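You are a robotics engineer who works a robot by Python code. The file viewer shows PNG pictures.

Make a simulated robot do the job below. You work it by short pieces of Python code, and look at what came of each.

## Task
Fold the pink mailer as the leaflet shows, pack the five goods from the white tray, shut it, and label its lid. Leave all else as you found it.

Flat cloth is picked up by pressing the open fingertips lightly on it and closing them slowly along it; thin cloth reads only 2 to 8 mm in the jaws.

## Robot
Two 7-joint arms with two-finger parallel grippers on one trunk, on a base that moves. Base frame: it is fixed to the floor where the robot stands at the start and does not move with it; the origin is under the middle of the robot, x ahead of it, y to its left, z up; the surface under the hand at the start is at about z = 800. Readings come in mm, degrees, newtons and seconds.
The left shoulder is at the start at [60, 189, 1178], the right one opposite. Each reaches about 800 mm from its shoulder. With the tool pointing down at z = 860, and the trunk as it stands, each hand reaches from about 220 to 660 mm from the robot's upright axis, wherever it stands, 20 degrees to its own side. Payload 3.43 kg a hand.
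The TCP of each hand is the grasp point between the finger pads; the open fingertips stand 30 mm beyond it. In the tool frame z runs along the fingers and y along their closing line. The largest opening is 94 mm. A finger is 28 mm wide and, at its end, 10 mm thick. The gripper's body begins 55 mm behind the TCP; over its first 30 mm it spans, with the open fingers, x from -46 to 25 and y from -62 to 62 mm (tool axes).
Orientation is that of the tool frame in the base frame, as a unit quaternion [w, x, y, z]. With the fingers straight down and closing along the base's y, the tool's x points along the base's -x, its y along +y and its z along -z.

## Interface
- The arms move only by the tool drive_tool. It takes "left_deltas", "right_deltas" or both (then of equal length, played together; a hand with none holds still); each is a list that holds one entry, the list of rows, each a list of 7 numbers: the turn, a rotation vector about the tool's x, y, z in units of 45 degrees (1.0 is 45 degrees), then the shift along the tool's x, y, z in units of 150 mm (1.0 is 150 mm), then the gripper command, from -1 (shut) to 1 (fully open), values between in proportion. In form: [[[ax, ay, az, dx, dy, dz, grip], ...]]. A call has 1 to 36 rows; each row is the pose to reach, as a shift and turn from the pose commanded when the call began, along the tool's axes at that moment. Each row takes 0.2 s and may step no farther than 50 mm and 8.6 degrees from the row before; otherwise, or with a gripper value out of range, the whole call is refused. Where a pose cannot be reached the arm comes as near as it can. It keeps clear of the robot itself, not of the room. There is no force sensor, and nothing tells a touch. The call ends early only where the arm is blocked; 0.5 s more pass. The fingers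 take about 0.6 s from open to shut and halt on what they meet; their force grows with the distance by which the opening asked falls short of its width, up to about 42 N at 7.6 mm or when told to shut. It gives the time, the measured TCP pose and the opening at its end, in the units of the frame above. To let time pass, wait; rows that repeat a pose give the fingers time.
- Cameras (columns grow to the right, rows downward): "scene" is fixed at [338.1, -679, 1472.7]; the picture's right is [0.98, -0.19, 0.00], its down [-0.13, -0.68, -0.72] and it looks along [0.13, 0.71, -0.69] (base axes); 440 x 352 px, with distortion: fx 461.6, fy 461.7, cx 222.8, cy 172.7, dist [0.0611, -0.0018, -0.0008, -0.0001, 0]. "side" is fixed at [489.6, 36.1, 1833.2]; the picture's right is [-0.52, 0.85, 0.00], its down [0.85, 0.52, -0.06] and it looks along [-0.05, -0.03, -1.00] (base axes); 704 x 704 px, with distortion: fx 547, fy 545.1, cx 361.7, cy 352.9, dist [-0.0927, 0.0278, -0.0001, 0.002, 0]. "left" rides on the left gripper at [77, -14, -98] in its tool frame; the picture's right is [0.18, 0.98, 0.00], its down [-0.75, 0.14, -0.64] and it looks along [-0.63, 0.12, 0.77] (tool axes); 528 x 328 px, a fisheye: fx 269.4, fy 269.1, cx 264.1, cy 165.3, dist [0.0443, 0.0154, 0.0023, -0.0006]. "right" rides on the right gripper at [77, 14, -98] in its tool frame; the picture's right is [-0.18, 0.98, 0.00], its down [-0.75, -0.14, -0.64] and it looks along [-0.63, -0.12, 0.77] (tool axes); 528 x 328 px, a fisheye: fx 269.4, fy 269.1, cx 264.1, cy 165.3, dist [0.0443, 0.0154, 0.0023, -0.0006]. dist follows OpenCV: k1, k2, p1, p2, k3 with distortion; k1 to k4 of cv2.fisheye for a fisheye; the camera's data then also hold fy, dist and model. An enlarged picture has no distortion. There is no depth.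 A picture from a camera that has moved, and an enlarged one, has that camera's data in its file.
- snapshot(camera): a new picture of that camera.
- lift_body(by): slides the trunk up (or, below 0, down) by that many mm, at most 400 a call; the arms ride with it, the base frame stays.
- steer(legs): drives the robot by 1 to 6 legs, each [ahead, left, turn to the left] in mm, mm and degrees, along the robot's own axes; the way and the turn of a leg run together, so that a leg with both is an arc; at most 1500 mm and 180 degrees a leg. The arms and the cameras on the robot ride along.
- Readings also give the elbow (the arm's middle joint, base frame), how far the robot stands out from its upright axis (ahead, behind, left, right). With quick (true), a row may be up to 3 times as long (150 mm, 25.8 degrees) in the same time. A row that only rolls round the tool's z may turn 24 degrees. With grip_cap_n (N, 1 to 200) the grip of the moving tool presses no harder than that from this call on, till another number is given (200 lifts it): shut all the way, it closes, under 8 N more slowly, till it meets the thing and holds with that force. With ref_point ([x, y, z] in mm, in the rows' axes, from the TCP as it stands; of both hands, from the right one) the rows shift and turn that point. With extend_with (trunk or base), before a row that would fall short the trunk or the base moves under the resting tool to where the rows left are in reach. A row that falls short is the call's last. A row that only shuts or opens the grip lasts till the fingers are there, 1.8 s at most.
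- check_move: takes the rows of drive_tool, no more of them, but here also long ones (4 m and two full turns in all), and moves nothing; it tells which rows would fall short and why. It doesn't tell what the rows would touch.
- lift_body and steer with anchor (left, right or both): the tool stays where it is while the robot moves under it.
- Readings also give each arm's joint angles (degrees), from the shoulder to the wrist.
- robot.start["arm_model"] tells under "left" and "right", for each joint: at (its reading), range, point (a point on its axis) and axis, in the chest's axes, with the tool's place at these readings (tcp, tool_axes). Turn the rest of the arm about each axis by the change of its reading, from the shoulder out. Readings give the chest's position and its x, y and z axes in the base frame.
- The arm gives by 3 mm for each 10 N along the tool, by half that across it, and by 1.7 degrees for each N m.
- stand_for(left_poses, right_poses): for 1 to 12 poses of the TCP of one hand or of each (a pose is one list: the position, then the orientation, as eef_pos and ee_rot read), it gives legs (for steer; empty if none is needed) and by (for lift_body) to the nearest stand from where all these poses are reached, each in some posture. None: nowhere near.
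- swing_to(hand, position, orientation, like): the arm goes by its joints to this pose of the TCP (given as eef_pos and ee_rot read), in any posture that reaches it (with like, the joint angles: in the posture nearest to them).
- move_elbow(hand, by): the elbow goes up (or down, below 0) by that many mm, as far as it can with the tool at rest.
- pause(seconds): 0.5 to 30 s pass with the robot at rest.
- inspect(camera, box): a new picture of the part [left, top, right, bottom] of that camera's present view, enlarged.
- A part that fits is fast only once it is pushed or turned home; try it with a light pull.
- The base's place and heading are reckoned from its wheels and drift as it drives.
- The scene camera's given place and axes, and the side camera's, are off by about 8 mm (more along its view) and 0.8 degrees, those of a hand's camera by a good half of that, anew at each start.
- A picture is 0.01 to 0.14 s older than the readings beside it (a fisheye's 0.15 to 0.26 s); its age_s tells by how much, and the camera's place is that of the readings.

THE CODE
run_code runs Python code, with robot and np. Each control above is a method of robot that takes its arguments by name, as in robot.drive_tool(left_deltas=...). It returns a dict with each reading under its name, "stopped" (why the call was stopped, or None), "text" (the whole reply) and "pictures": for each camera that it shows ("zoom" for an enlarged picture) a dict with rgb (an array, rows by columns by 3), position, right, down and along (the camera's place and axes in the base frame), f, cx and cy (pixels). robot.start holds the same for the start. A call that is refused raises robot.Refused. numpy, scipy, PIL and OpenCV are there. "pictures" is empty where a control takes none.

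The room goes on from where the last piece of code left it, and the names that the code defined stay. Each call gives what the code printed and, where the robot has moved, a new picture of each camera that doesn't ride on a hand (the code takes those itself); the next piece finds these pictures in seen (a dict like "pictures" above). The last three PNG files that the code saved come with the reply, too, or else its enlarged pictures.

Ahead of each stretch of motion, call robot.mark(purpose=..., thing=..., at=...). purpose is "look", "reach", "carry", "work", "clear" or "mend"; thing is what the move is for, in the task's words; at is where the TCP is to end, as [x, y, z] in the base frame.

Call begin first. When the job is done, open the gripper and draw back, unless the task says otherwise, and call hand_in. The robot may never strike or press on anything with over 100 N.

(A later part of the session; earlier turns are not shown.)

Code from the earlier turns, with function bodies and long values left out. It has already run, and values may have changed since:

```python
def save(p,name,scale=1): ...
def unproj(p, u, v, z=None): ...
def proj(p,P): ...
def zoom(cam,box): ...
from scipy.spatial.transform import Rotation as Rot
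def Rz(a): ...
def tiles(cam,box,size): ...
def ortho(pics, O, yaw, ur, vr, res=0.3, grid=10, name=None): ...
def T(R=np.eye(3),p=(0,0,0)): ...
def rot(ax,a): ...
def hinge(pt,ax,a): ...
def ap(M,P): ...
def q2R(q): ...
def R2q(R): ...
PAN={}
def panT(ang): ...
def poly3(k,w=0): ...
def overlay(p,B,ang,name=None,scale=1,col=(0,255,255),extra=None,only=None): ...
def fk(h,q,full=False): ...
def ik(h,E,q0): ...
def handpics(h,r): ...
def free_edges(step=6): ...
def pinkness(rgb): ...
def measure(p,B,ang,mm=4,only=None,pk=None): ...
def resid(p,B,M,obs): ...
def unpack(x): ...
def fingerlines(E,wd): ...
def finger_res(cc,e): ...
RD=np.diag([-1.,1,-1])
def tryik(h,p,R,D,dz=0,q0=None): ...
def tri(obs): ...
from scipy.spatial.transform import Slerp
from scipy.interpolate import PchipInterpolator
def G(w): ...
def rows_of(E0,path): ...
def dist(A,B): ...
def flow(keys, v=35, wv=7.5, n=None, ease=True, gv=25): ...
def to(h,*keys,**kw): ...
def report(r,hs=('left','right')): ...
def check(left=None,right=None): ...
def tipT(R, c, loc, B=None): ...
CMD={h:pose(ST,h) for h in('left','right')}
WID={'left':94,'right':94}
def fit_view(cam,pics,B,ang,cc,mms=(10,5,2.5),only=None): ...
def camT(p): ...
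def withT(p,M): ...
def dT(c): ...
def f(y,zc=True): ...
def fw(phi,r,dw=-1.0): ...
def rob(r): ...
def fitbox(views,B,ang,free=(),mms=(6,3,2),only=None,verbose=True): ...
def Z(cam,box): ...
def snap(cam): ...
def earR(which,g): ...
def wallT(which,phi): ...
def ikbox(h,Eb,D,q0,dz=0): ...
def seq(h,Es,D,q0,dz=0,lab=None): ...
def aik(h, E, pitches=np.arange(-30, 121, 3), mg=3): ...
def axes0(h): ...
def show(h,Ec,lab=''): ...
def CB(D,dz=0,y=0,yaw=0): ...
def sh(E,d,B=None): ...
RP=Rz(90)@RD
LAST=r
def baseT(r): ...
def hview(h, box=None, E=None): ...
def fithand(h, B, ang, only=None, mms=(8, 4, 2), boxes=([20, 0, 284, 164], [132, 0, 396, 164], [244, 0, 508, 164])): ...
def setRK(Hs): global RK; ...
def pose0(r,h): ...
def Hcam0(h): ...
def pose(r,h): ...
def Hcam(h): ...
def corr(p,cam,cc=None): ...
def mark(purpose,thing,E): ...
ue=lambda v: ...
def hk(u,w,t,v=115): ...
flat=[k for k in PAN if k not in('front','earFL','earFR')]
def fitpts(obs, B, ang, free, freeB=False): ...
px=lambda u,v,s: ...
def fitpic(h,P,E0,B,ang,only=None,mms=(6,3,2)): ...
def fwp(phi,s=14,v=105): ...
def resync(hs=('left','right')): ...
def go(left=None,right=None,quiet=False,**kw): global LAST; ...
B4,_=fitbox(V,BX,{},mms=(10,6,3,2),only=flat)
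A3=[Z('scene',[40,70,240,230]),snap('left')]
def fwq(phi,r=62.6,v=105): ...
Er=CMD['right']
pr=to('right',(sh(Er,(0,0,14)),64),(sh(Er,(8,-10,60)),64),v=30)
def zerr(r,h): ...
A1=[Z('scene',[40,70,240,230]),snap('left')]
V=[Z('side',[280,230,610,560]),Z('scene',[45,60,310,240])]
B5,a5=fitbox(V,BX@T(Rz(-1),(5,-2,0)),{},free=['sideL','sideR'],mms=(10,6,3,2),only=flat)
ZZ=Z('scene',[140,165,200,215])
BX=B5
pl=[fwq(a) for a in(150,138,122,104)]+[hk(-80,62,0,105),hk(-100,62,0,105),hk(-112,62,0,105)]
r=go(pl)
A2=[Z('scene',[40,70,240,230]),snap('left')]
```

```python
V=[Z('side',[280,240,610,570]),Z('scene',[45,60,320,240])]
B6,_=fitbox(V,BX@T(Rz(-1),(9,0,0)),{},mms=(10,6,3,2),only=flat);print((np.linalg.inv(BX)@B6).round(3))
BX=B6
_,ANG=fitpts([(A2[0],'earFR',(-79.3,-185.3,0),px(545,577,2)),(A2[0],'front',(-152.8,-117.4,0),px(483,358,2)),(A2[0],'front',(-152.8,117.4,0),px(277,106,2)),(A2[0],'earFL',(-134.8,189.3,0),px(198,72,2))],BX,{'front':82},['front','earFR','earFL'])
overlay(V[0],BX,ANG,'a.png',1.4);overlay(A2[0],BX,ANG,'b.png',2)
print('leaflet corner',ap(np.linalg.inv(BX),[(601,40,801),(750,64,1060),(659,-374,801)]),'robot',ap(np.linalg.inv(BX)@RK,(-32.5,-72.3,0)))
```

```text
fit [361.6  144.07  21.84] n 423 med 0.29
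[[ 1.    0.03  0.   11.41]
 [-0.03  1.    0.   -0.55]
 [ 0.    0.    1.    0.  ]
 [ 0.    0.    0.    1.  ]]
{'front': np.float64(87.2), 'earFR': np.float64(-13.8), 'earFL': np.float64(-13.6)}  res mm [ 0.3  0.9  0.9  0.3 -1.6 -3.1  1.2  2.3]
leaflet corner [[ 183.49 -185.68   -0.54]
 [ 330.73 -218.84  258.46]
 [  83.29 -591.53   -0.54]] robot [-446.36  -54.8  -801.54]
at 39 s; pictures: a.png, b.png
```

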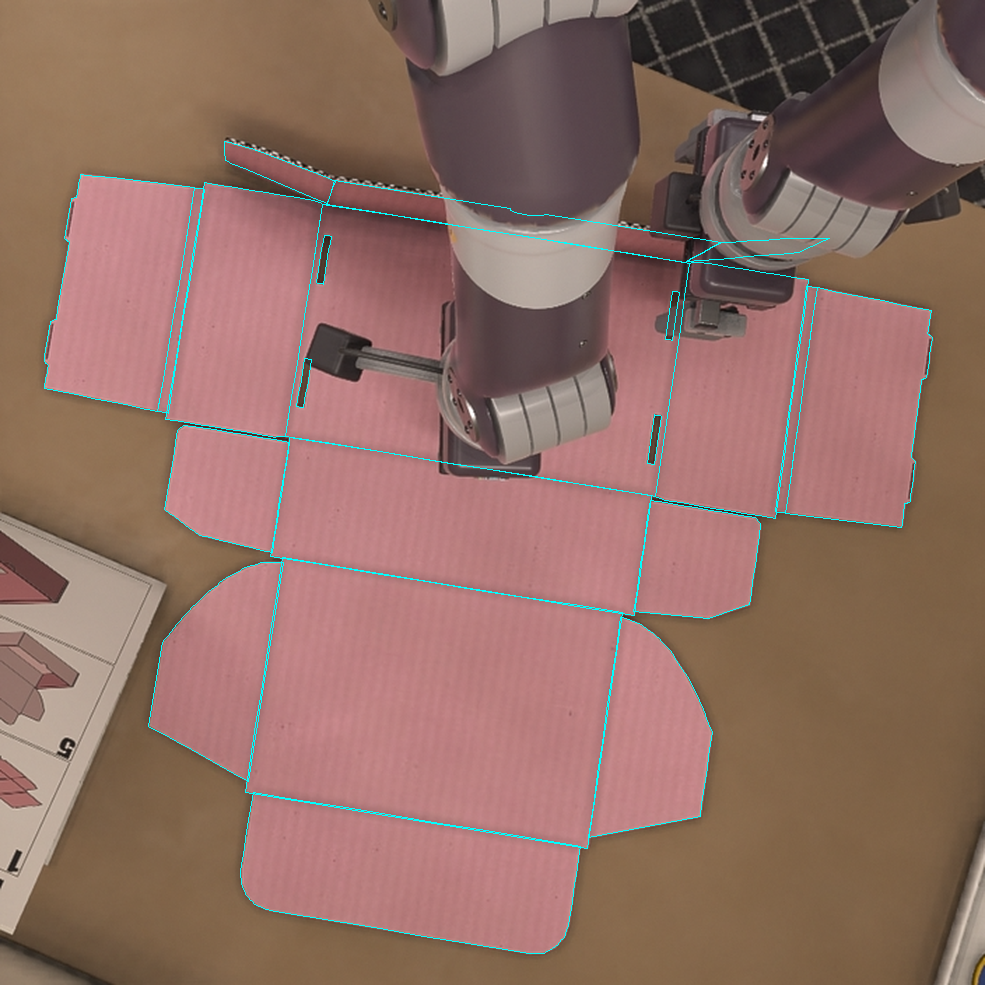

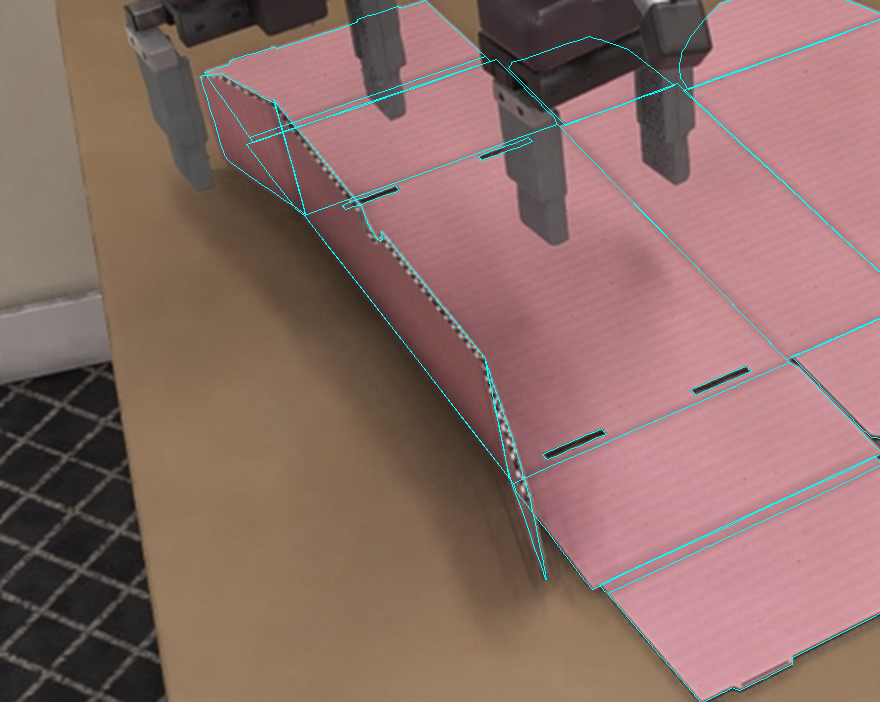

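```python
def frame(z,x):
    z=np.array(z,float);z/=np.linalg.norm(z);x=np.array(x,float);x=x-z*(x@z);x/=np.linalg.norm(x);return np.array([x,np.cross(z,x),z]).T
def barR(p=12,g=0): 
    p,g=np.radians(p),np.radians(g);return frame((-np.sin(g)*np.cos(p),-np.cos(g)*np.cos(p),-np.sin(p)),(0,0,1))
print(barR())
WB=62
def barloc(phi,r,p=12,g=0,v=110,B=None):
    # near finger's back edge at its step (22 mm from the tip) on the back wall's outer face
    a=np.radians(phi);R=barR(p,g);x=14 if phi<=90 else -14
    c=np.array([76.2+r*np.cos(a)+np.sin(a),v,r*np.sin(a)-np.cos(a)])
    loc=np.array([x,WB/2+17,8.]);return (np.eye(4) if B is None else B)@T(R,c-R@loc)
for D,dz in((405,0),(405,-70),(385,-70),(385,-120)):
    print(D,dz)
    R=barR()
    show('left',CB(D,dz)@T(R,(196,235,65)),'pre');show('left',CB(D,dz)@T(R,(196,118,40)),'in')
    for phi,r in((42,72),(70,72),(90,72),(115,52),(140,58)): show('left',CB(D,dz)@barloc(phi,r),phi)
    show('right',CB(D,dz)@T(rot((0,1,0),-18)@RD,(-44,-10,33)),'pin')
```

```text
[[ 0.   -1.   -0.  ]
 [-0.21  0.   -0.98]
 [ 0.98  0.   -0.21]]
405 0
   pre NONE
   in NONE
   42 NONE
   70  | neg7- p51..60 [-109  -91 -138]>[-109  -94 -130]
   90  | neg7- p42..54 [-110  -89 -147]>[-110  -93 -135]
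   115  | neg7- p36..51 [-110  -87 -152]>[-110  -92 -138]
   140  | neg7- p30..45 [-110  -85 -158]>[-110  -90 -144]
   pin  | pos p12..27 [-132   15  169]>[-65  12 100] | neg7- p9..27 [ 40 -17  -4]>[115 -12 -80] | neg7+ p3..6 [ 30 -22   7]>[ 35 -19   2]
405 -70
   pre NONE
   in NONE
   42  | neg7- p60..69 [-108  -94 -129]>[-107  -97 -121]
   70  | neg7- p48..60 [-109  -90 -141]>[-109  -94 -130]
   90  | neg7- p39..57 [-110  -88 -150]>[-109  -94 -133]
   115  | neg7- p33..54 [-109  -86 -155]>[-110  -93 -135]
   140  | neg7- p30..51 [-110  -85 -158]>[-110  -93 -139]
   pin  | pos p12..36 [-132   15  169]>[-38  18  72] | neg7- p9..36 [ 40 -17  -4]>[ 142  -18 -108]
385 -70
   pre NONE
   in  | neg7- p57..66 [-108  -93 -132]>[-108  -95 -124]
   42  | neg7- p51..60 [-109  -91 -138]>[-109  -94 -130]
   70  | neg7- p42..57 [-110  -89 -147]>[-109  -94 -133]
   90  | neg7- p36..54 [-110  -87 -153]>[-110  -93 -136]
   115  | neg7- p30..51 [-110  -85 -158]>[-110  -92 -138]
   140  | neg7- p24..48 [-110  -83 -164]>[-111  -92 -142]
   pin  | pos p12..33 [-129   15  168]>[-45  16  82] | neg7- p9..33 [ 43 -17  -4]>[135 -16 -98] | neg7+ p6..6 [ 37 -19   3]>[ 37 -19   3]
385 -120
   pre NONE
   in  | neg7- p54..66 [-108  -92 -135]>[-108  -95 -124]
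   42  | neg7- p48..63 [-109  -90 -141]>[-108  -95 -127]
   70  | neg7- p42..60 [-110  -89 -147]>[-109  -95 -130]
   90  | neg7- p36..57 [-110  -87 -153]>[-110  -94 -133]
   115  | neg7- p33..57 [-110  -86 -155]>[-110  -95 -133]
   140  | neg7- p27..54 [-110  -84 -161]>[-111  -94 -136]
   pin  | pos p15..36 [-119   13  158]>[-38  18  75] | neg7- p15..36 [ 61 -13 -22]>[ 142  -18 -105]
at 39 s; pictures: none, as the robot has not moved
```

```python
src9=r'''
def boxpts(x0,x1,y0,y1,z0,z1,st=7):
    g=[np.linspace(a,b,max(2,int(abs(b-a)/st)+2)) for a,b in((x0,x1),(y0,y1),(z0,z1))]
    P=np.stack(np.meshgrid(*g,indexing='ij'),-1).reshape(-1,3)
    k=np.zeros(len(P),bool)
    for i in range(3): k|=(P[:,i]==g[i][0])|(P[:,i]==g[i][-1])
    return P[k]
def cyl(r,z0,z1): return np.array([(r*np.cos(a),r*np.sin(a),z) for a in np.arange(0,6.28,.25) for z in np.linspace(z0,z1,max(2,int(abs(z1-z0)/10)+1))])
def grip_pts(h,w):
    s=-1 if h=='left' else 1;g={}
    for k,n in((1,'+'),(-1,'-')):
        g['tip'+n]=boxpts(-14,14,k*w/2,k*(w/2+10),8,30,4);g['fing'+n]=boxpts(-14,14,k*w/2,k*(w/2+17),-45,8,5);g['carr'+n]=boxpts(-16,16,k*w/2,k*(w/2+20),-72,-45)
    g['body']=boxpts(-25,25,-48,48,-110,-55);g['hous']=boxpts(-46,-25,-20,20,-105,-62)
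    g['wrist']=np.vstack([cyl(38,-135,-110),cyl(46,-185,-135),cyl(55,-235,-185)]);g['cam']=np.vstack([boxpts(62,98,s*14-16,s*14+16,-125,-88),boxpts(35,70,-8,8+0*s,-128,-108)])
    return g
def pdist(k,P):
    poly=np.array(PAN[k][3]);A=poly;Bq=np.roll(poly,-1,0);d=Bq-A;Q=P[:,None,:2]-A
    t=np.clip((Q*d).sum(-1)/(d*d).sum(-1),0,1);e=np.linalg.norm(Q-t[...,None]*d,axis=-1).min(1)
    y=P[:,1:2];c=((A[:,1]>y)!=(Bq[:,1]>y))&(P[:,0:1]<A[:,0]+(y-A[:,1])*d[:,0]/np.where(d[:,1]==0,1e-9,d[:,1]));e[c.sum(1)%2==1]=0
    return np.hypot(e,P[:,2])-1
def clear(h,E,w,B,ang,lim=8,skip=()):
    M=panT(ang);out=[]
    for n,P in grip_pts(h,w).items():
        Pw=ap(E,P);z=Pw[:,2].min()-800.5
        if z<lim: out.append('%s/table %.0f'%(n,z))
        for k in PAN:
            if k in skip: continue
            d=pdist(k,ap(np.linalg.inv(B@M[k]),Pw)).min()
            if d<lim: out.append('%s/%s %.0f'%(n,k,d))
    return ', '.join(out)
def chestT():
    return RK@T(np.array(LAST['chest axes']).T,LAST['chest position'])
def reach(h,E,lab='',dz=0): show(h,np.linalg.inv(T(np.eye(3),(0,0,dz))@chestT())@E,lab)
'''
exec(src9)
RB=RK@baseT(LAST);print(RB[:3,3],np.degrees(np.arctan2(RB[1,0],RB[0,0])),chestT()[:3,3])
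BN=RB@T(np.eye(3),(375,-12,801.54));print(BN[:3,3],ap(np.linalg.inv(BN),(601,40,801)))
ROLL=hinge((0,-183,-0.5),(1,0,0),12)
def barloc(phi,r,p=12,g=0,v=110,W=62,B=None):
    a=np.radians(phi);R=barR(p,g);x=14 if phi<=90 else -14
    c=np.array([76.2+r*np.cos(a)+np.sin(a),v,r*np.sin(a)-np.cos(a)])
    return (BN if B is None else B)@T(R,c-R@np.array([x,W/2+17,8.]))
for dz in(-60,-110):
    print(dz)
    for lab,E in(('pre',tipT(barR(12,-12),(185,190,55),(0,0,30),BN)),('in',tipT(barR(12,-12),(175,88,34),(0,0,30),BN)),('45',barloc(45,72,12,-8,W=30)),('90',barloc(90,72)),('140',barloc(140,58))): reach('left',E,lab,dz)
for ph,r_ in((45,72),(70,72),(90,72),(115,52),(140,58)): print(ph,clear('left',barloc(ph,r_),62,BN,dict(ANG,back=ph),6))
print(clear('left',tipT(barR(12,-12),(175,88,34),(0,0,30),BN),20,BN@ROLL,ANG,8))
Ep=tipT(rot((0,1,0),-18)@RD,(-35,-10,1),(14,0,30),BN)
for ph in(90,115,125,140): print('pin',ph,clear('right',Ep,94,BN,dict(ANG,back=ph),6,skip=['floor']))
```

```text
[-32.33 -72.77   0.  ] 29.627460652211013 [ -27.26  -69.9  1178.5 ]
[299.58 102.19 801.54] [ 231.27 -203.07   -0.54]
-60
   pre  | neg7- p42..57 [-108  -88 -146]>[-108  -92 -132]
   in  | neg7- p30..51 [ -97  -80 -157]>[-100  -83 -136]
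   45  | neg7- p33..51 [-102  -83 -154]>[-104  -87 -137]
   90  | neg7- p30..51 [-109  -85 -158]>[-109  -92 -138]
   140  | neg7- p21..45 [-109  -82 -167]>[-110  -90 -144]
-110
   pre  | neg7- p42..60 [-108  -88 -146]>[-108  -93 -129]
   in  | neg7- p33..54 [ -97  -80 -154]>[-100  -84 -133]
   45  | neg7- p33..54 [-102  -83 -154]>[-104  -87 -134]
   90  | neg7- p33..54 [-109  -86 -155]>[-109  -93 -136]
   140  | neg7- p24..48 [-109  -83 -164]>[-110  -91 -141]
45 tip+/back 5, tip+/lid 5, tip+/flapL 6, fing+/back -1, fing+/lid 3, fing+/earBL -1, fing+/flapL 4, carr+/earBL 0, body/earBL 4
70 fing+/back -0, fing+/lid 4, fing+/earBL -1, carr+/earBL -1, body/earBL 2
90 fing+/back 0, fing+/lid 4, fing+/earBL 0, carr+/earBL 1, body/earBL 0
115 tip+/back 4, fing+/back 0, fing+/earBL 1, carr+/earBL 1, body/earBL 1
140 tip+/back 1, fing+/back 0, fing+/earBL 2, carr+/earBL 5, body/earBL 2, hous/earBL 5
tip+/back 7, tip+/lid 7, tip+/flapL 7, fing+/back 7, fing+/lid 7, fing+/earBL 7, fing+/flapL 7, carr+/earBL 4, body/earBL 1
pin 90 tip+/table 2, tip-/table 2
pin 115 tip+/table 2, tip-/table 2, wrist/tuck 0
pin 125 tip+/table 2, tip-/table 2, hous/lid -1, wrist/lid -1, wrist/tuck -1
pin 140 tip+/table 2, carr+/lid -1, tip-/table 2, carr-/lid -1, body/lid -1, wrist/lid -0, wrist/tuck -1, cam/lid 5, cam/tuck 4
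at 39 s; pictures: none, as the robot has not moved
```

```python
Eg=BX@T(rot((0,1,0),-1.5)@RP,(-78.6,-30,58))
mark('reach','front wall of the pink mailer',Eg)
r=robot.lift_body(by=-60,anchor='both');LAST=r;report(r)
pr=to('right',(BX@T(RP,(5,-25,122)),50),(BX@T(Eg[:3,:3]@np.eye(3) if 0 else rot((0,1,0),-1.5)@RP,(-70,-30,120)),44),(sh(Eg,(0,0,25)),44),(Eg,44),v=35)
pr+=[(Eg,15),(Eg,0),(Eg,0)]
K1=BX@T(rot((0,1,0),-12)@Rz(-90)@RD,(-60,125,135))
K2=BN@T(frame((0.65,-0.25,-0.72),(0,1,0)),(60,235,170))
K3=BN@T(frame((0.45,-0.78,-0.42),(0.15,0.4,0.9)),(165,285,150))
pl=to('left',(K1,70),(K2,40),(K3,20),v=45,wv=8)
for lab,E in(('k1',K1),('k2',K2),('k3',K3)): reach('left',E,lab)
check(pl,pr)
for E,w in pl[:8]: print(clear('left',E,w,BX,ANG,6),end=' ; ')
for E,w in pr[:8]: print(clear('right',E,w,BX,ANG,6),end=' ; ')
```

```text
left box [-78.8 100.6  92.6] err [ 0.8 -2.5  0.6] rot [ 0.1 -0.1 -0. ] w 93.7 q [-15  36   5 123  -1  16 -81]
right box [ 36.6 -18.6  83.8] err [2.9 1.  2.1] rot [-0.1  0.2 -0. ] w 64.3 q [-21  51  -1  96   0  34 -69]
t 40.6 chest z 1123.5 stopped None
   k1  | pos p27..45 [ -4   8 -83]>[ -1  26 -86]
   k2  | pos p15..33 [133  39 113]>[110  29 141] | neg7- p15..33 [-47 -39 -67]>[-70 -29 -39]
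   k3  | neg7- p39..63 [-106  -70 -121]>[-112  -78  -97]
21 rows: left hand would fall short: row 5, 6, 7, 8, 9, 10, 11, 12, 13, 14, 15, 16, 17, 18, 19, 20, 21 (row 5: joint 2, 7 at its end (1 is at the shoulder); short by 14.0 mm and 4.0 degrees; another posture of the arm reaches the last pose; with extend_with the robot looks for a place from which the rows are in reach)
 ;  ;  ;  ;  ;  ;  ;  ;  ;  ;  ;  ;  ;  ;  ; fing+/front 6 ;
at 41 s; pictures: scene, side
```

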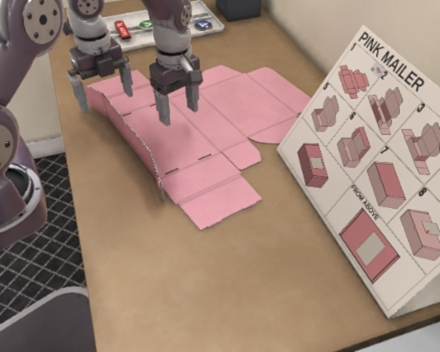

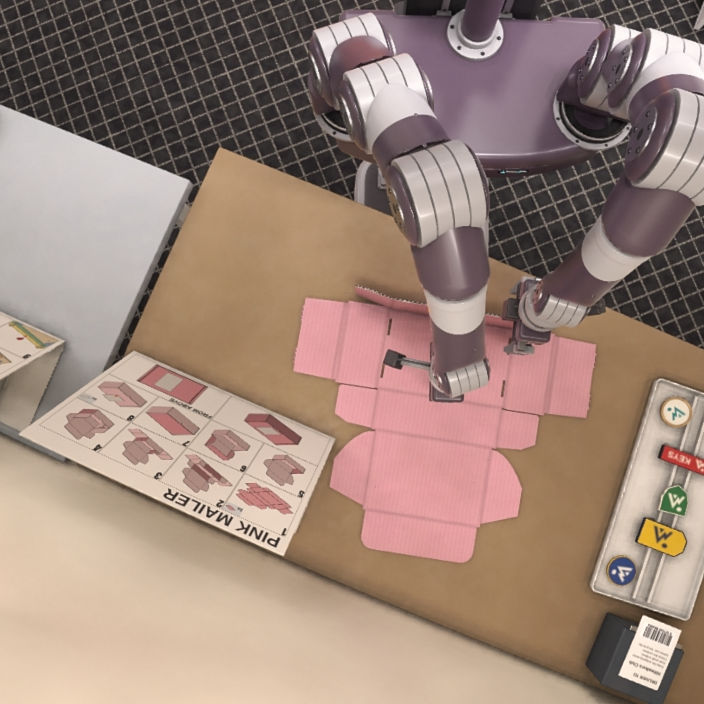

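```python
def qsol(h,E,like):
    o=aik(h,np.linalg.inv(chestT())@E,np.arange(-30,121,1.5))
    return min(o,key=lambda x:np.sum((x[1]-np.array(like))**2))[1]
def jpath(h,qs,ws,Eend=None,n=40):
    # tool poses along a smooth joint path from the present posture
    q0=np.array(LAST[h+'_joint angles']);Q=np.array([q0]+list(qs));s=np.r_[0,np.cumsum(np.linalg.norm(np.diff(Q,axis=0),axis=1))]
    t=np.linspace(0,s[-1],n);q=PchipInterpolator(s,Q)(t);C=chestT();Es=[C@fk(h,x) for x in q];W=np.interp(t,s,[WID[h]]+list(ws))
    d0=CMD[h]@np.linalg.inv(Es[0]);d1=np.eye(4) if Eend is None else Eend@np.linalg.inv(Es[-1]);out=[]
    for i,E in enumerate(Es):
        a=i/(n-1);A,B_=d0@E,d1@E
        out.append((T(Slerp([0,1],Rot.from_matrix([A[:3,:3],B_[:3,:3]]))(a).as_matrix(),A[:3,3]*(1-a)+B_[:3,3]*a),W[i]))
    return out
q3=qsol('left',K3,[20,70,0,60,-106,-73,-112]);print(q3.round(0),np.round(LAST['left_joint angles']))
keys=jpath('left',[[-13,30,2,124,0,2,-81],[-4,30,2,122,0,-22,-84],[8,42,0,106,-35,-42,-92],q3],[80,55,35,20],K3)
pl=flow(keys,v=45,wv=8)
check(pl,pr)
for E,w in pl: print((np.linalg.inv(BX)@E)[:3,3].round(0),clear('left',E,w,BX,ANG,8),end=' ; ')
```

```text
[  32.   52.   16.   81. -106.  -70. -121.] [-15.  36.   5. 123.  -1.  16. -81.]
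22 rows: every row is in reach
[-61. 102. 105.]  ; [-31. 102. 128.]  ; [ -3. 105. 149.]  ; [ 24. 117. 162.]  ; [ 50. 136. 177.]  ; [ 73. 161. 196.]  ; [ 95. 188. 219.]  ; [119. 206. 234.]  ; [139. 215. 241.]  ; [155. 219. 245.]  ; [168. 222. 248.]  ; [177. 227. 252.]  ; [182. 235. 258.]  ; [183. 242. 259.]  ; [180. 248. 255.]  ; [172. 254. 246.]  ; [160. 261. 233.]  ; [143. 267. 217.]  ; [122. 273. 198.]  ; [ 95. 280. 178.]  ; [ 65. 286. 158.]  ; [ 52. 289. 150.]  ;
at 41 s; pictures: scene, side
```

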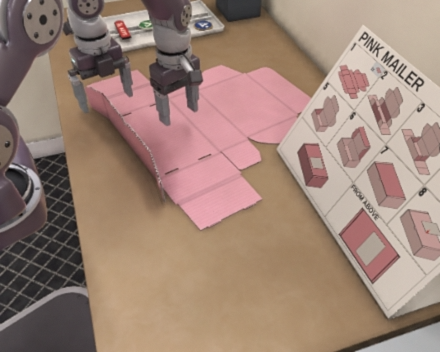

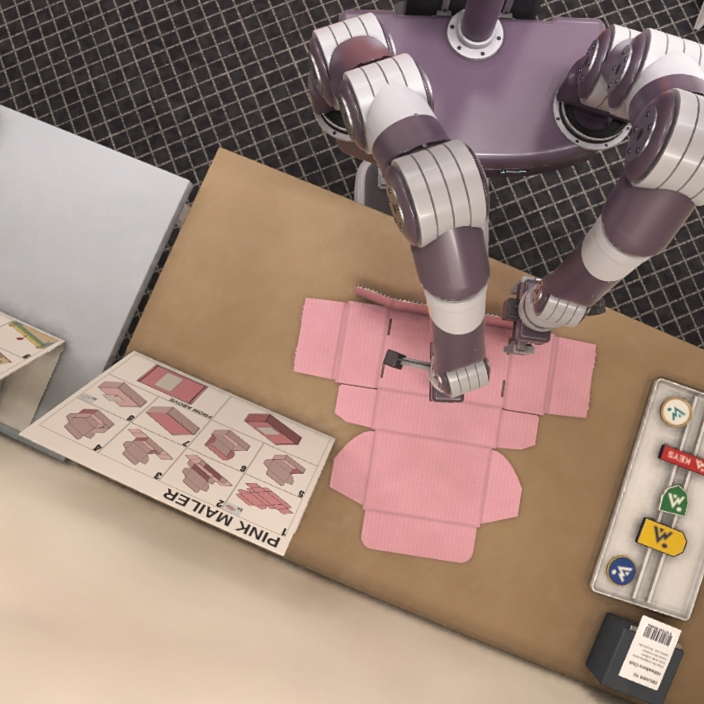

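```python
K3=tipT(barR(14,-12),(185,205,95),(0,0,30),BN)
q3=qsol('left',K3,[25,70,0,60,-106,-88,-138]);print(q3.round(0))
keys=jpath('left',[[-12,27,9,128,0,5,-82],[-1,28,14,128,0,-19,-86],[11,42,14,109,-42,-38,-102],[22,62,8,82,-84,-66,-122],q3],[80,60,40,25,20],K3)
pl=flow(keys,v=45,wv=8)
for E,w in pl: print((np.linalg.inv(BX)@E)[:3,3].round(0),clear('left',E,w,BX,ANG,10),end=' ; ')
rr=robot.check_move(left_deltas=[rows_of(CMD['left'],pl)]);print(rr['text'])
```

```text
[  27.   77.    4.   63. -110.  -87. -145.]
[-77. 108. 108.]  ; [-65. 123. 118.]  ; [-46. 149. 114.] tip-/earFL 4 ; [-29. 180. 114.]  ; [ -8. 207. 120.]  ; [ 13. 217. 121.]  ; [ 31. 220. 121.]  ; [ 46. 221. 120.]  ; [ 61. 221. 118.]  ; [ 73. 221. 116.]  ; [ 85. 222. 115.]  ; [ 97. 224. 115.]  ; [108. 227. 118.]  ; [118. 229. 122.]  ; [126. 232. 125.]  ; [131. 234. 129.]  ; [133. 236. 131.]  ; [133. 237. 132.]  ; [129. 237. 130.]  ; [122. 237. 127.]  ; [113. 237. 123.]  ; [103. 237. 117.]  ; [ 91. 238. 112.]  ; [ 78. 239. 105.]  ; [ 73. 240. 102.]  ; every row is in reach
at 41 s; pictures: scene, side
```

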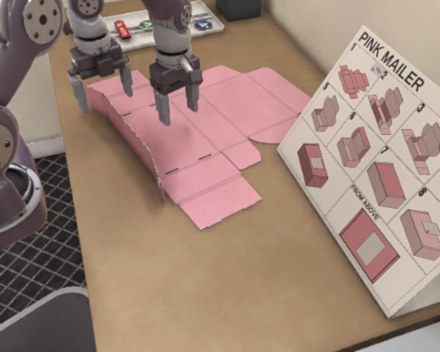

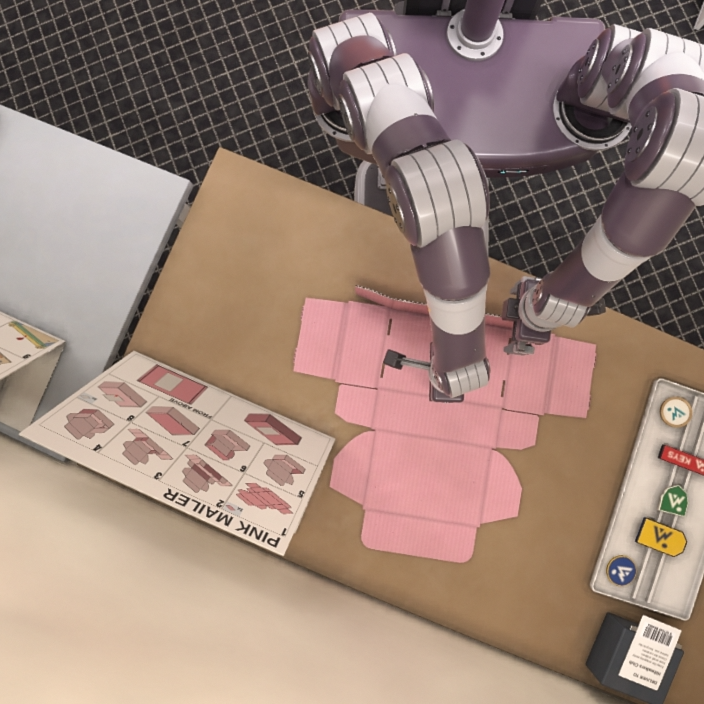

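```python
pl=[(sh(E,(0,0,16*np.exp(-((i-2.5)/3)**2))),w) for i,(E,w) in enumerate(pl)]
pr=[(CMD['right'],WID['right'])]*2+pr
r=go(pl,pr)
HG=np.linalg.inv(BX)@CMD['right']   # right hand in the box frame
up=T(np.eye(3),(0,0,2))
kp=[(up@BX@HG,0),(up@BN@HG,0),(BN@hinge((0,-183,-.5),(1,0,0),6)@HG,0),(BN@ROLL@HG,0)]
pr=[kp[0]]+flow(kp[:2],v=22)+flow(kp[1:],v=15,wv=3)
check(right=pr)
mark('carry','pink mailer: tip its left side up',pr[-1][0])
r=go(right=pr)
BX=BN
ANG['front']=88.5
A2=[Z('scene',[30,50,290,240]),snap('left')]
an=dict(ANG,sideR=9,earBR=3,flapR=0)
overlay(A2[0],BN@ROLL,an,'a.png',2.2);overlay(A2[1],BN@ROLL,an,'b.png',2)
```

```text
left box [ 72.3 238.7 103.1] err [-0.2 -1.1  0.8] rot [-0.2 -0.  -0. ] w 20.0 q [  26   76    4   64 -110  -87 -146]
right box [-77.3 -29.3  59.8] err [1.3 0.7 1.8] rot [-0.3 -0.1  0.1] w 7.1 q [-29  40  10 117  -5  12 -48]
t 47.0 chest z 1123.6 stopped None
11 rows: every row is in reach
left box [ 72.5 238.8 103.1] err [-0.1 -0.9  0.8] rot [-0.2 -0.  -0. ] w 20.0 q [  26   76    4   64 -110  -87 -146]
right box [-143.3  -71.1   89.4] err [1.6 0.5 0.8] rot [-0.3 -0.1  0.1] w 7.1 q [-21  38  -5 148 -58 -12 -11]
t 49.9 chest z 1123.6 stopped None
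at 50 s; pictures: scene, side, a.png, b.png
```

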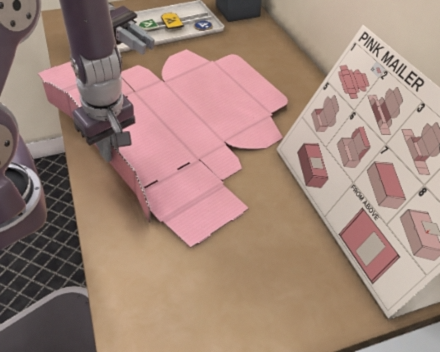

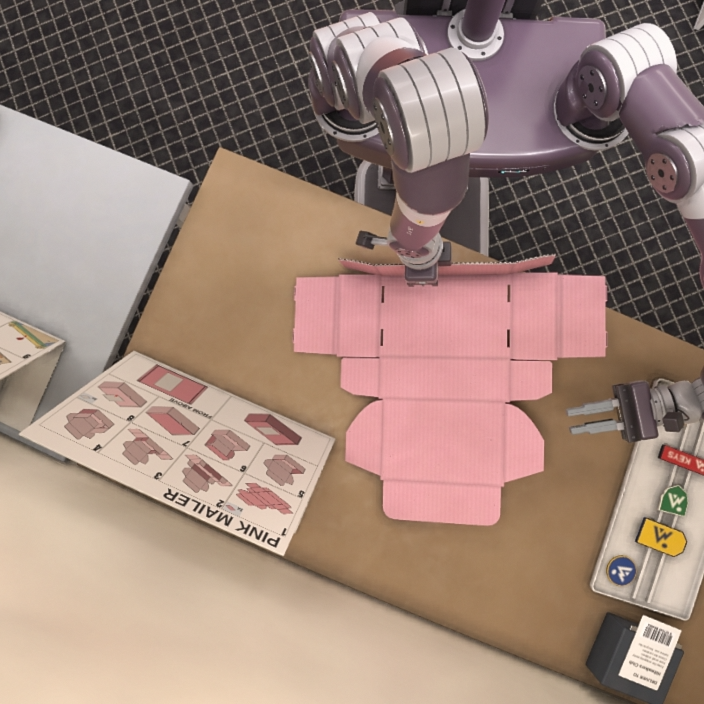

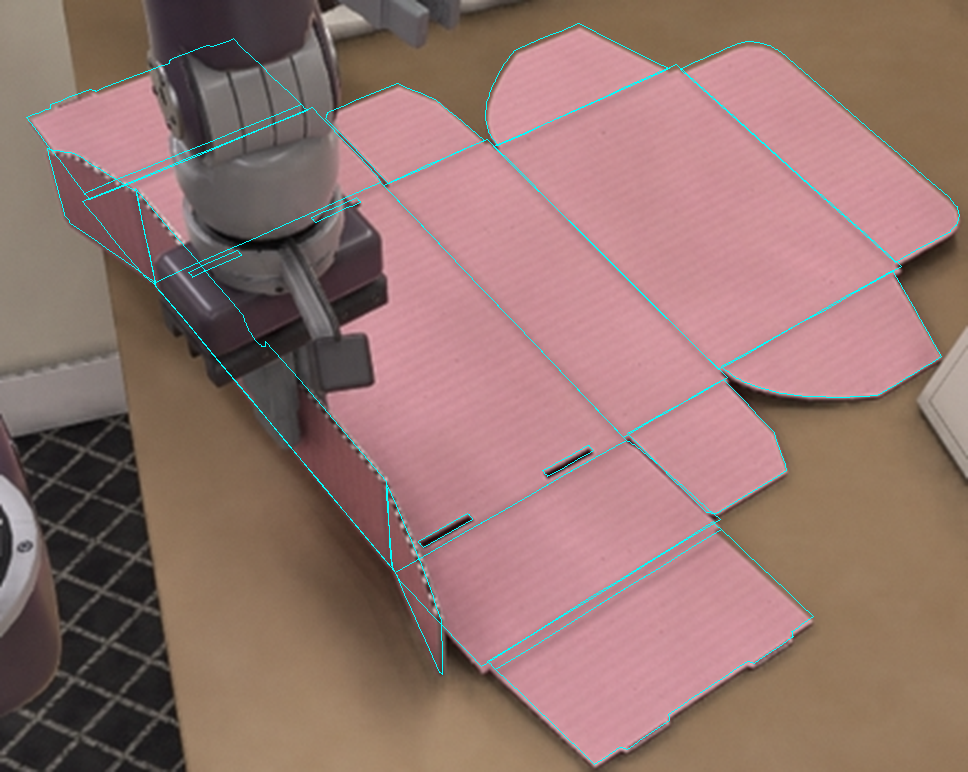

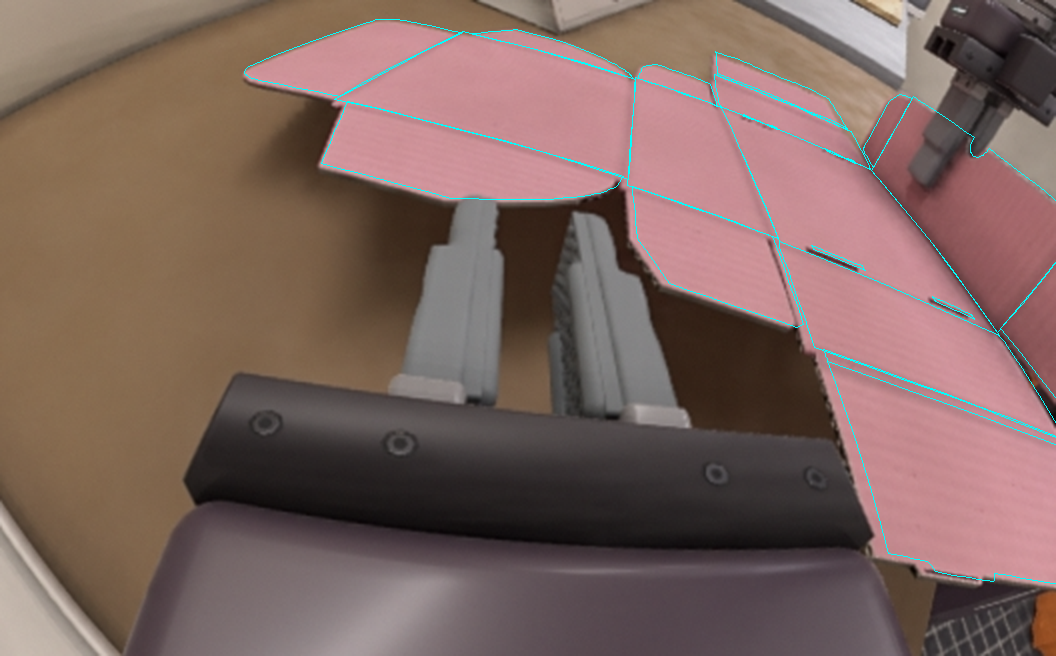

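```python
ROLL=hinge((0,-183,-0.5),(1,0,0),14)
Ein=tipT(barR(12,-10),(179,88,36),(0,0,30),BN)
pl=to('left',(tipT(barR(12,-12),(186,203,66),(0,0,30),BN),20),(tipT(barR(12,-11),(183,175,50),(0,0,30),BN),20),(tipT(barR(12,-10),(180,130,38),(0,0,30),BN),20),(Ein,20),v=22)
pr=to('right',(BN@ROLL@HG,0),n=3)
for E,w in pl: print(clear('left',E,w,BN@ROLL,an,7),end=' ; ')
check(pl,pr)
mark('reach','back wall of the pink mailer',Ein)
r=go(pl,pr)
A2=[Z('scene',[60,30,260,170]),snap('left')]
overlay(A2[0],BN@ROLL,dict(an,sideR=10.5),'a.png',2.2);overlay(A2[1],BN@ROLL,an,'b.png',2)
```

```text
;  ;  ;  ;  ;  ;  ; body/earBL 5 ; 8 rows: every row is in reach
left box [173.4 114.6  42.8] err [-0.5 -2.2  0.5] rot [-0.  -0.2  0.1] w 20.0 q [  14   80   10   65  -99  -81 -155]
right box [-77.5 -47.8  93.8] err [1.1 0.9 0.5] rot [-0.   0.  -0.3] w 7.1 q [-19  36  -3 148 -61 -14 -10]
t 52.7 chest z 1123.6 stopped None
at 53 s; pictures: scene, side, a.png, b.png
```

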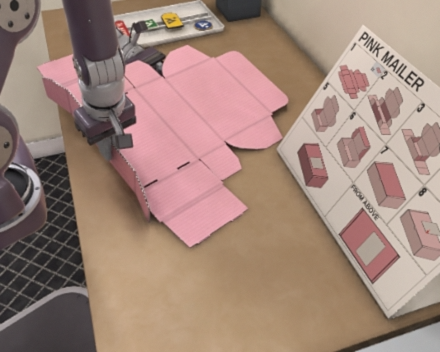

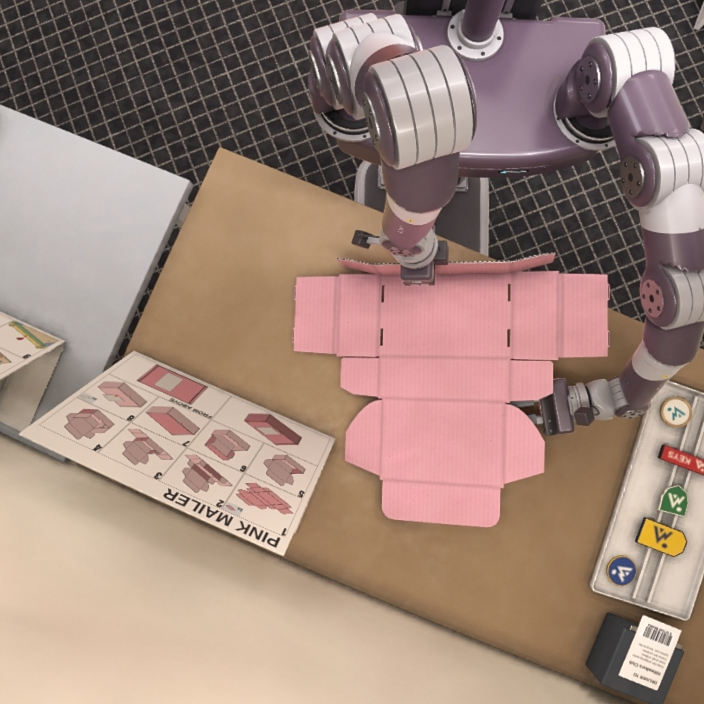

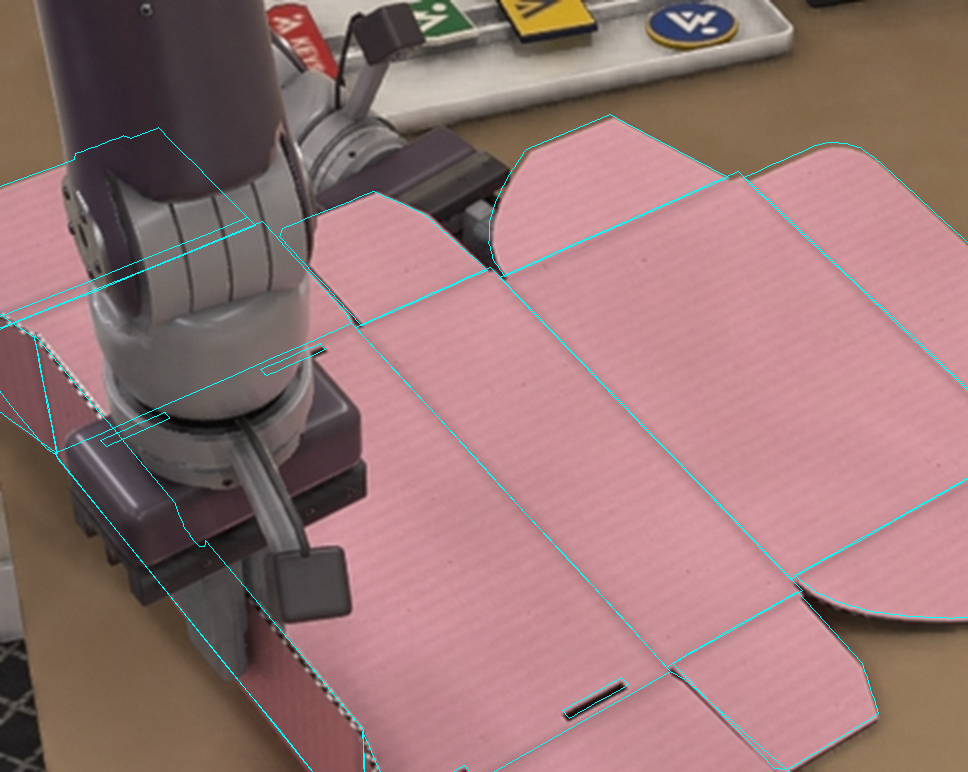

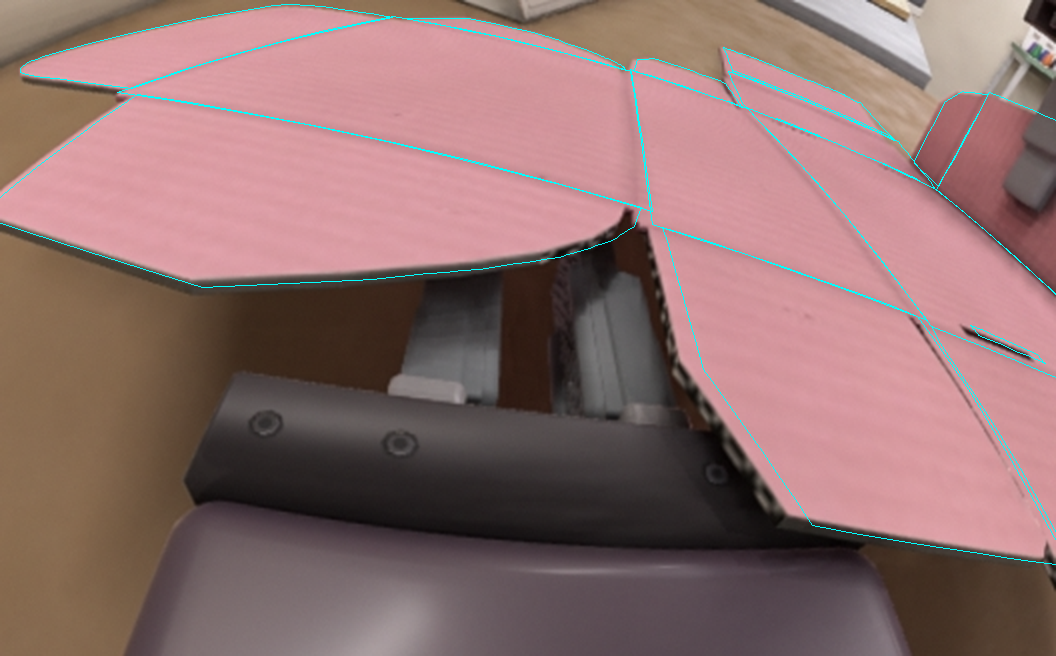

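```python
def grip_pts(h,w):
    s=-1 if h=='left' else 1;g={}
    for k,n in((1,'+'),(-1,'-')):
        g['tip'+n]=boxpts(-14,14,k*w/2,k*(w/2+10),8,30,4);g['fing'+n]=boxpts(-14,14,k*(w/2-2),k*(w/2+16),-45,8,5);g['carr'+n]=boxpts(-16,16,k*w/2,k*(w/2+18),-72,-45)
    g['rail']=boxpts(-25,25,-46,46,-75,-55);g['body']=boxpts(-25,25,-58,58,-108,-75);g['hous']=boxpts(-46,-25,-20,20,-105,-62)
    g['wrist']=np.vstack([cyl(38,-135,-110),cyl(46,-185,-135),cyl(55,-235,-185)]);g['cam']=np.vstack([boxpts(62,98,s*14-16,s*14+16,-125,-88),boxpts(35,70,-8,8,-128,-108)])
    return g
def bar(u,w,p,g,W,x=14,v=110):
    R=barR(p,g);return (BX@T(R,np.array([u,v,w])-R@np.array([x,W/2+15,8.])),W)
print(ap(np.linalg.inv(BX)@CMD['left'],(14,25,8)))
pl=to('left',bar(145,60,8,-8,20),bar(138,62,6,-6,20),n=6)
pr=to('right',(BN@hinge((0,-183,-.5),(1,0,0),7)@HG,0),(sh(BN@HG,(0,0,0.5)),0),n=6)
mark('work','back wall of the pink mailer',pl[-1][0])
r=go(pl,pr)
RPIN=rot((0,1,0),-18)@RD
def pin(w,u=-35,v=-10): return (tipT(RPIN,(u,v,w),(14,0,30)),94)
E=CMD['right']
pr=[(E,30),(E,45)]+flow([(E,45),(sh(E,(-3,0,58)),50),(BX@T(rot((0,1,0),-6)@Rz(65)@RD,(-48,-22,122)),60),(BX@T(rot((0,1,0),-14)@Rz(15)@RD,(-33,-12,98)),90),pin(24)],v=32,wv=8)
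Bp=BX@hinge((-76.2,0,0),(0,-1,0),13)
for E,w in pr: print(clear('right',E,w,Bp,dict(ANG,back=10),7),end=' ; ')
check(right=pr)
mark('reach','floor of the pink mailer',pin(1)[0])
r=go(right=pr)
A2=[Z('scene',[30,30,290,240]),snap('left')]
overlay(A2[0],Bp,dict(ANG,back=10),'a.png',2.2);overlay(A2[1],Bp,dict(ANG,back=10),'b.png',2)
```

```text
[151.15 101.98  54.27]
left box [161.2 122.2  48.2] err [-0.7  0.2 -0.8] rot [-0.3 -0.3 -0.1] w 20.0 q [  15   84    9   60 -101  -89 -154]
right box [-77.4 -29.4  60.1] err [1.2 0.6 1.6] rot [ 0.3 -0.3 -0.1] w 7.1 q [-33  29  22 126 -36   1 -20]
t 54.4 chest z 1123.6 stopped None
tip+/front 3, fing+/front -1 ; fing+/front 3 ; fing+/front 5 ;  ;  ;  ;  ;  ;  ;  ;  ;  ;  ;  ;  ;  ;  ; 17 rows: every row is in reach
left box [161.7 120.4  49.6] err [-0.1 -1.6  0.6] rot [-0.2 -0.1 -0.2] w 20.0 q [  15   84    9   61 -101  -89 -154]
right box [-30.8  -7.6  63.8] err [0.2 2.4 6.9] rot [-0.9 -0.5  2. ] w 91.6 q [-38  -3  72  92 -69  12 103]
t 58.5 chest z 1120.8 stopped None
at 59 s; pictures: scene, side, a.png, b.png
```

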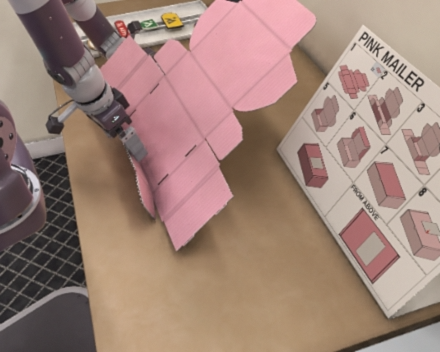

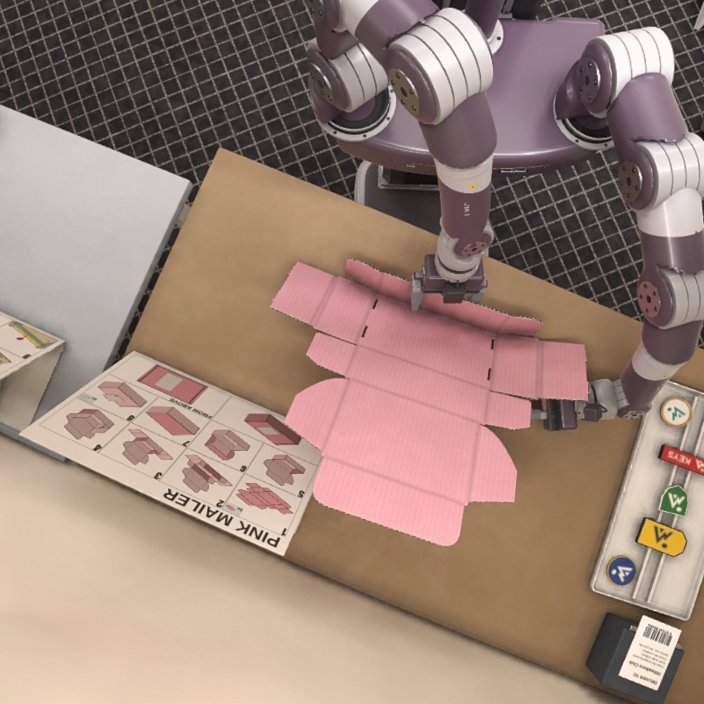

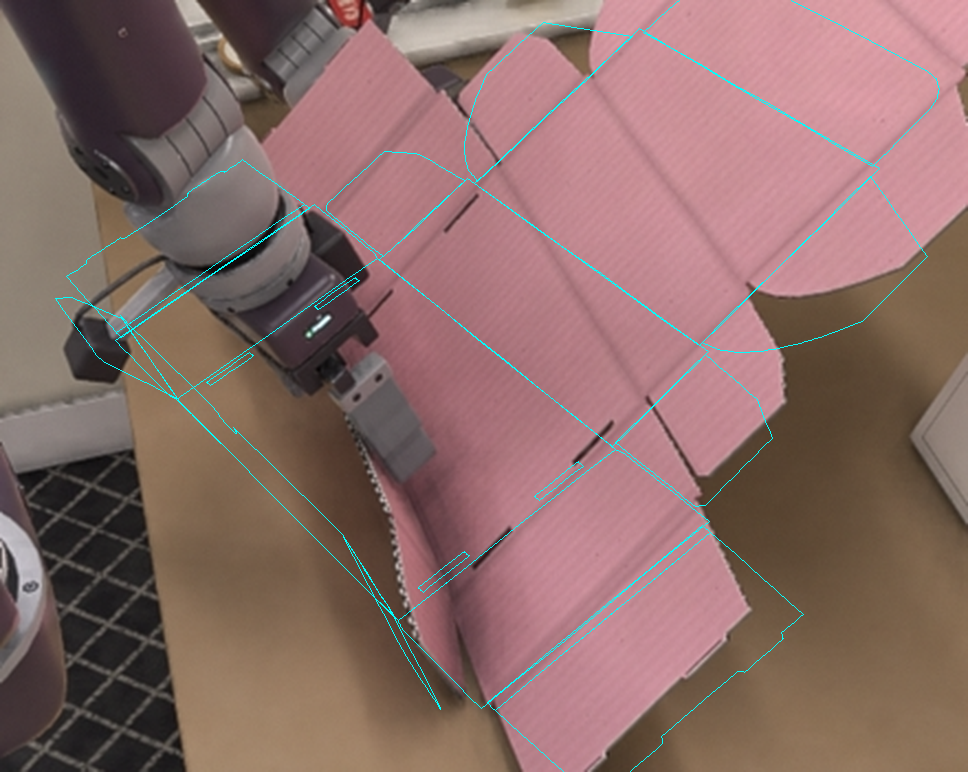

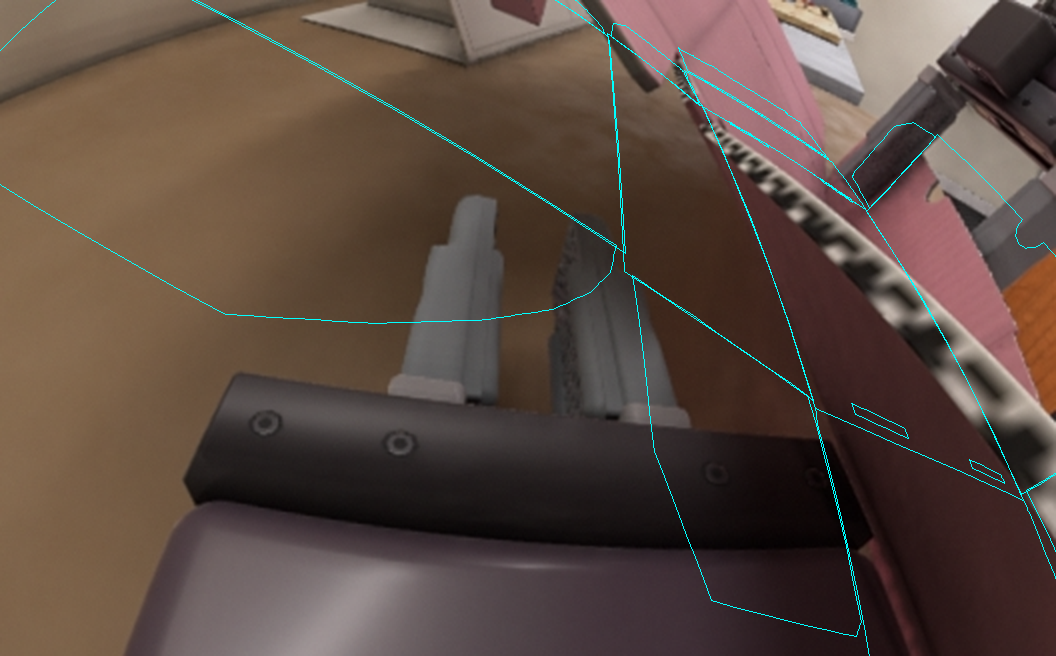

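```python
P1=Z('side',[260,240,620,570]);P2=Z('scene',[60,0,330,260]);P3=snap('right');P4=snap('left')
save(P1,'a.png',1.5);save(P2,'b.png',2.4);save(P3,'c.png',2)
```

```text
at 59 s; pictures: a.png, b.png, c.png
```

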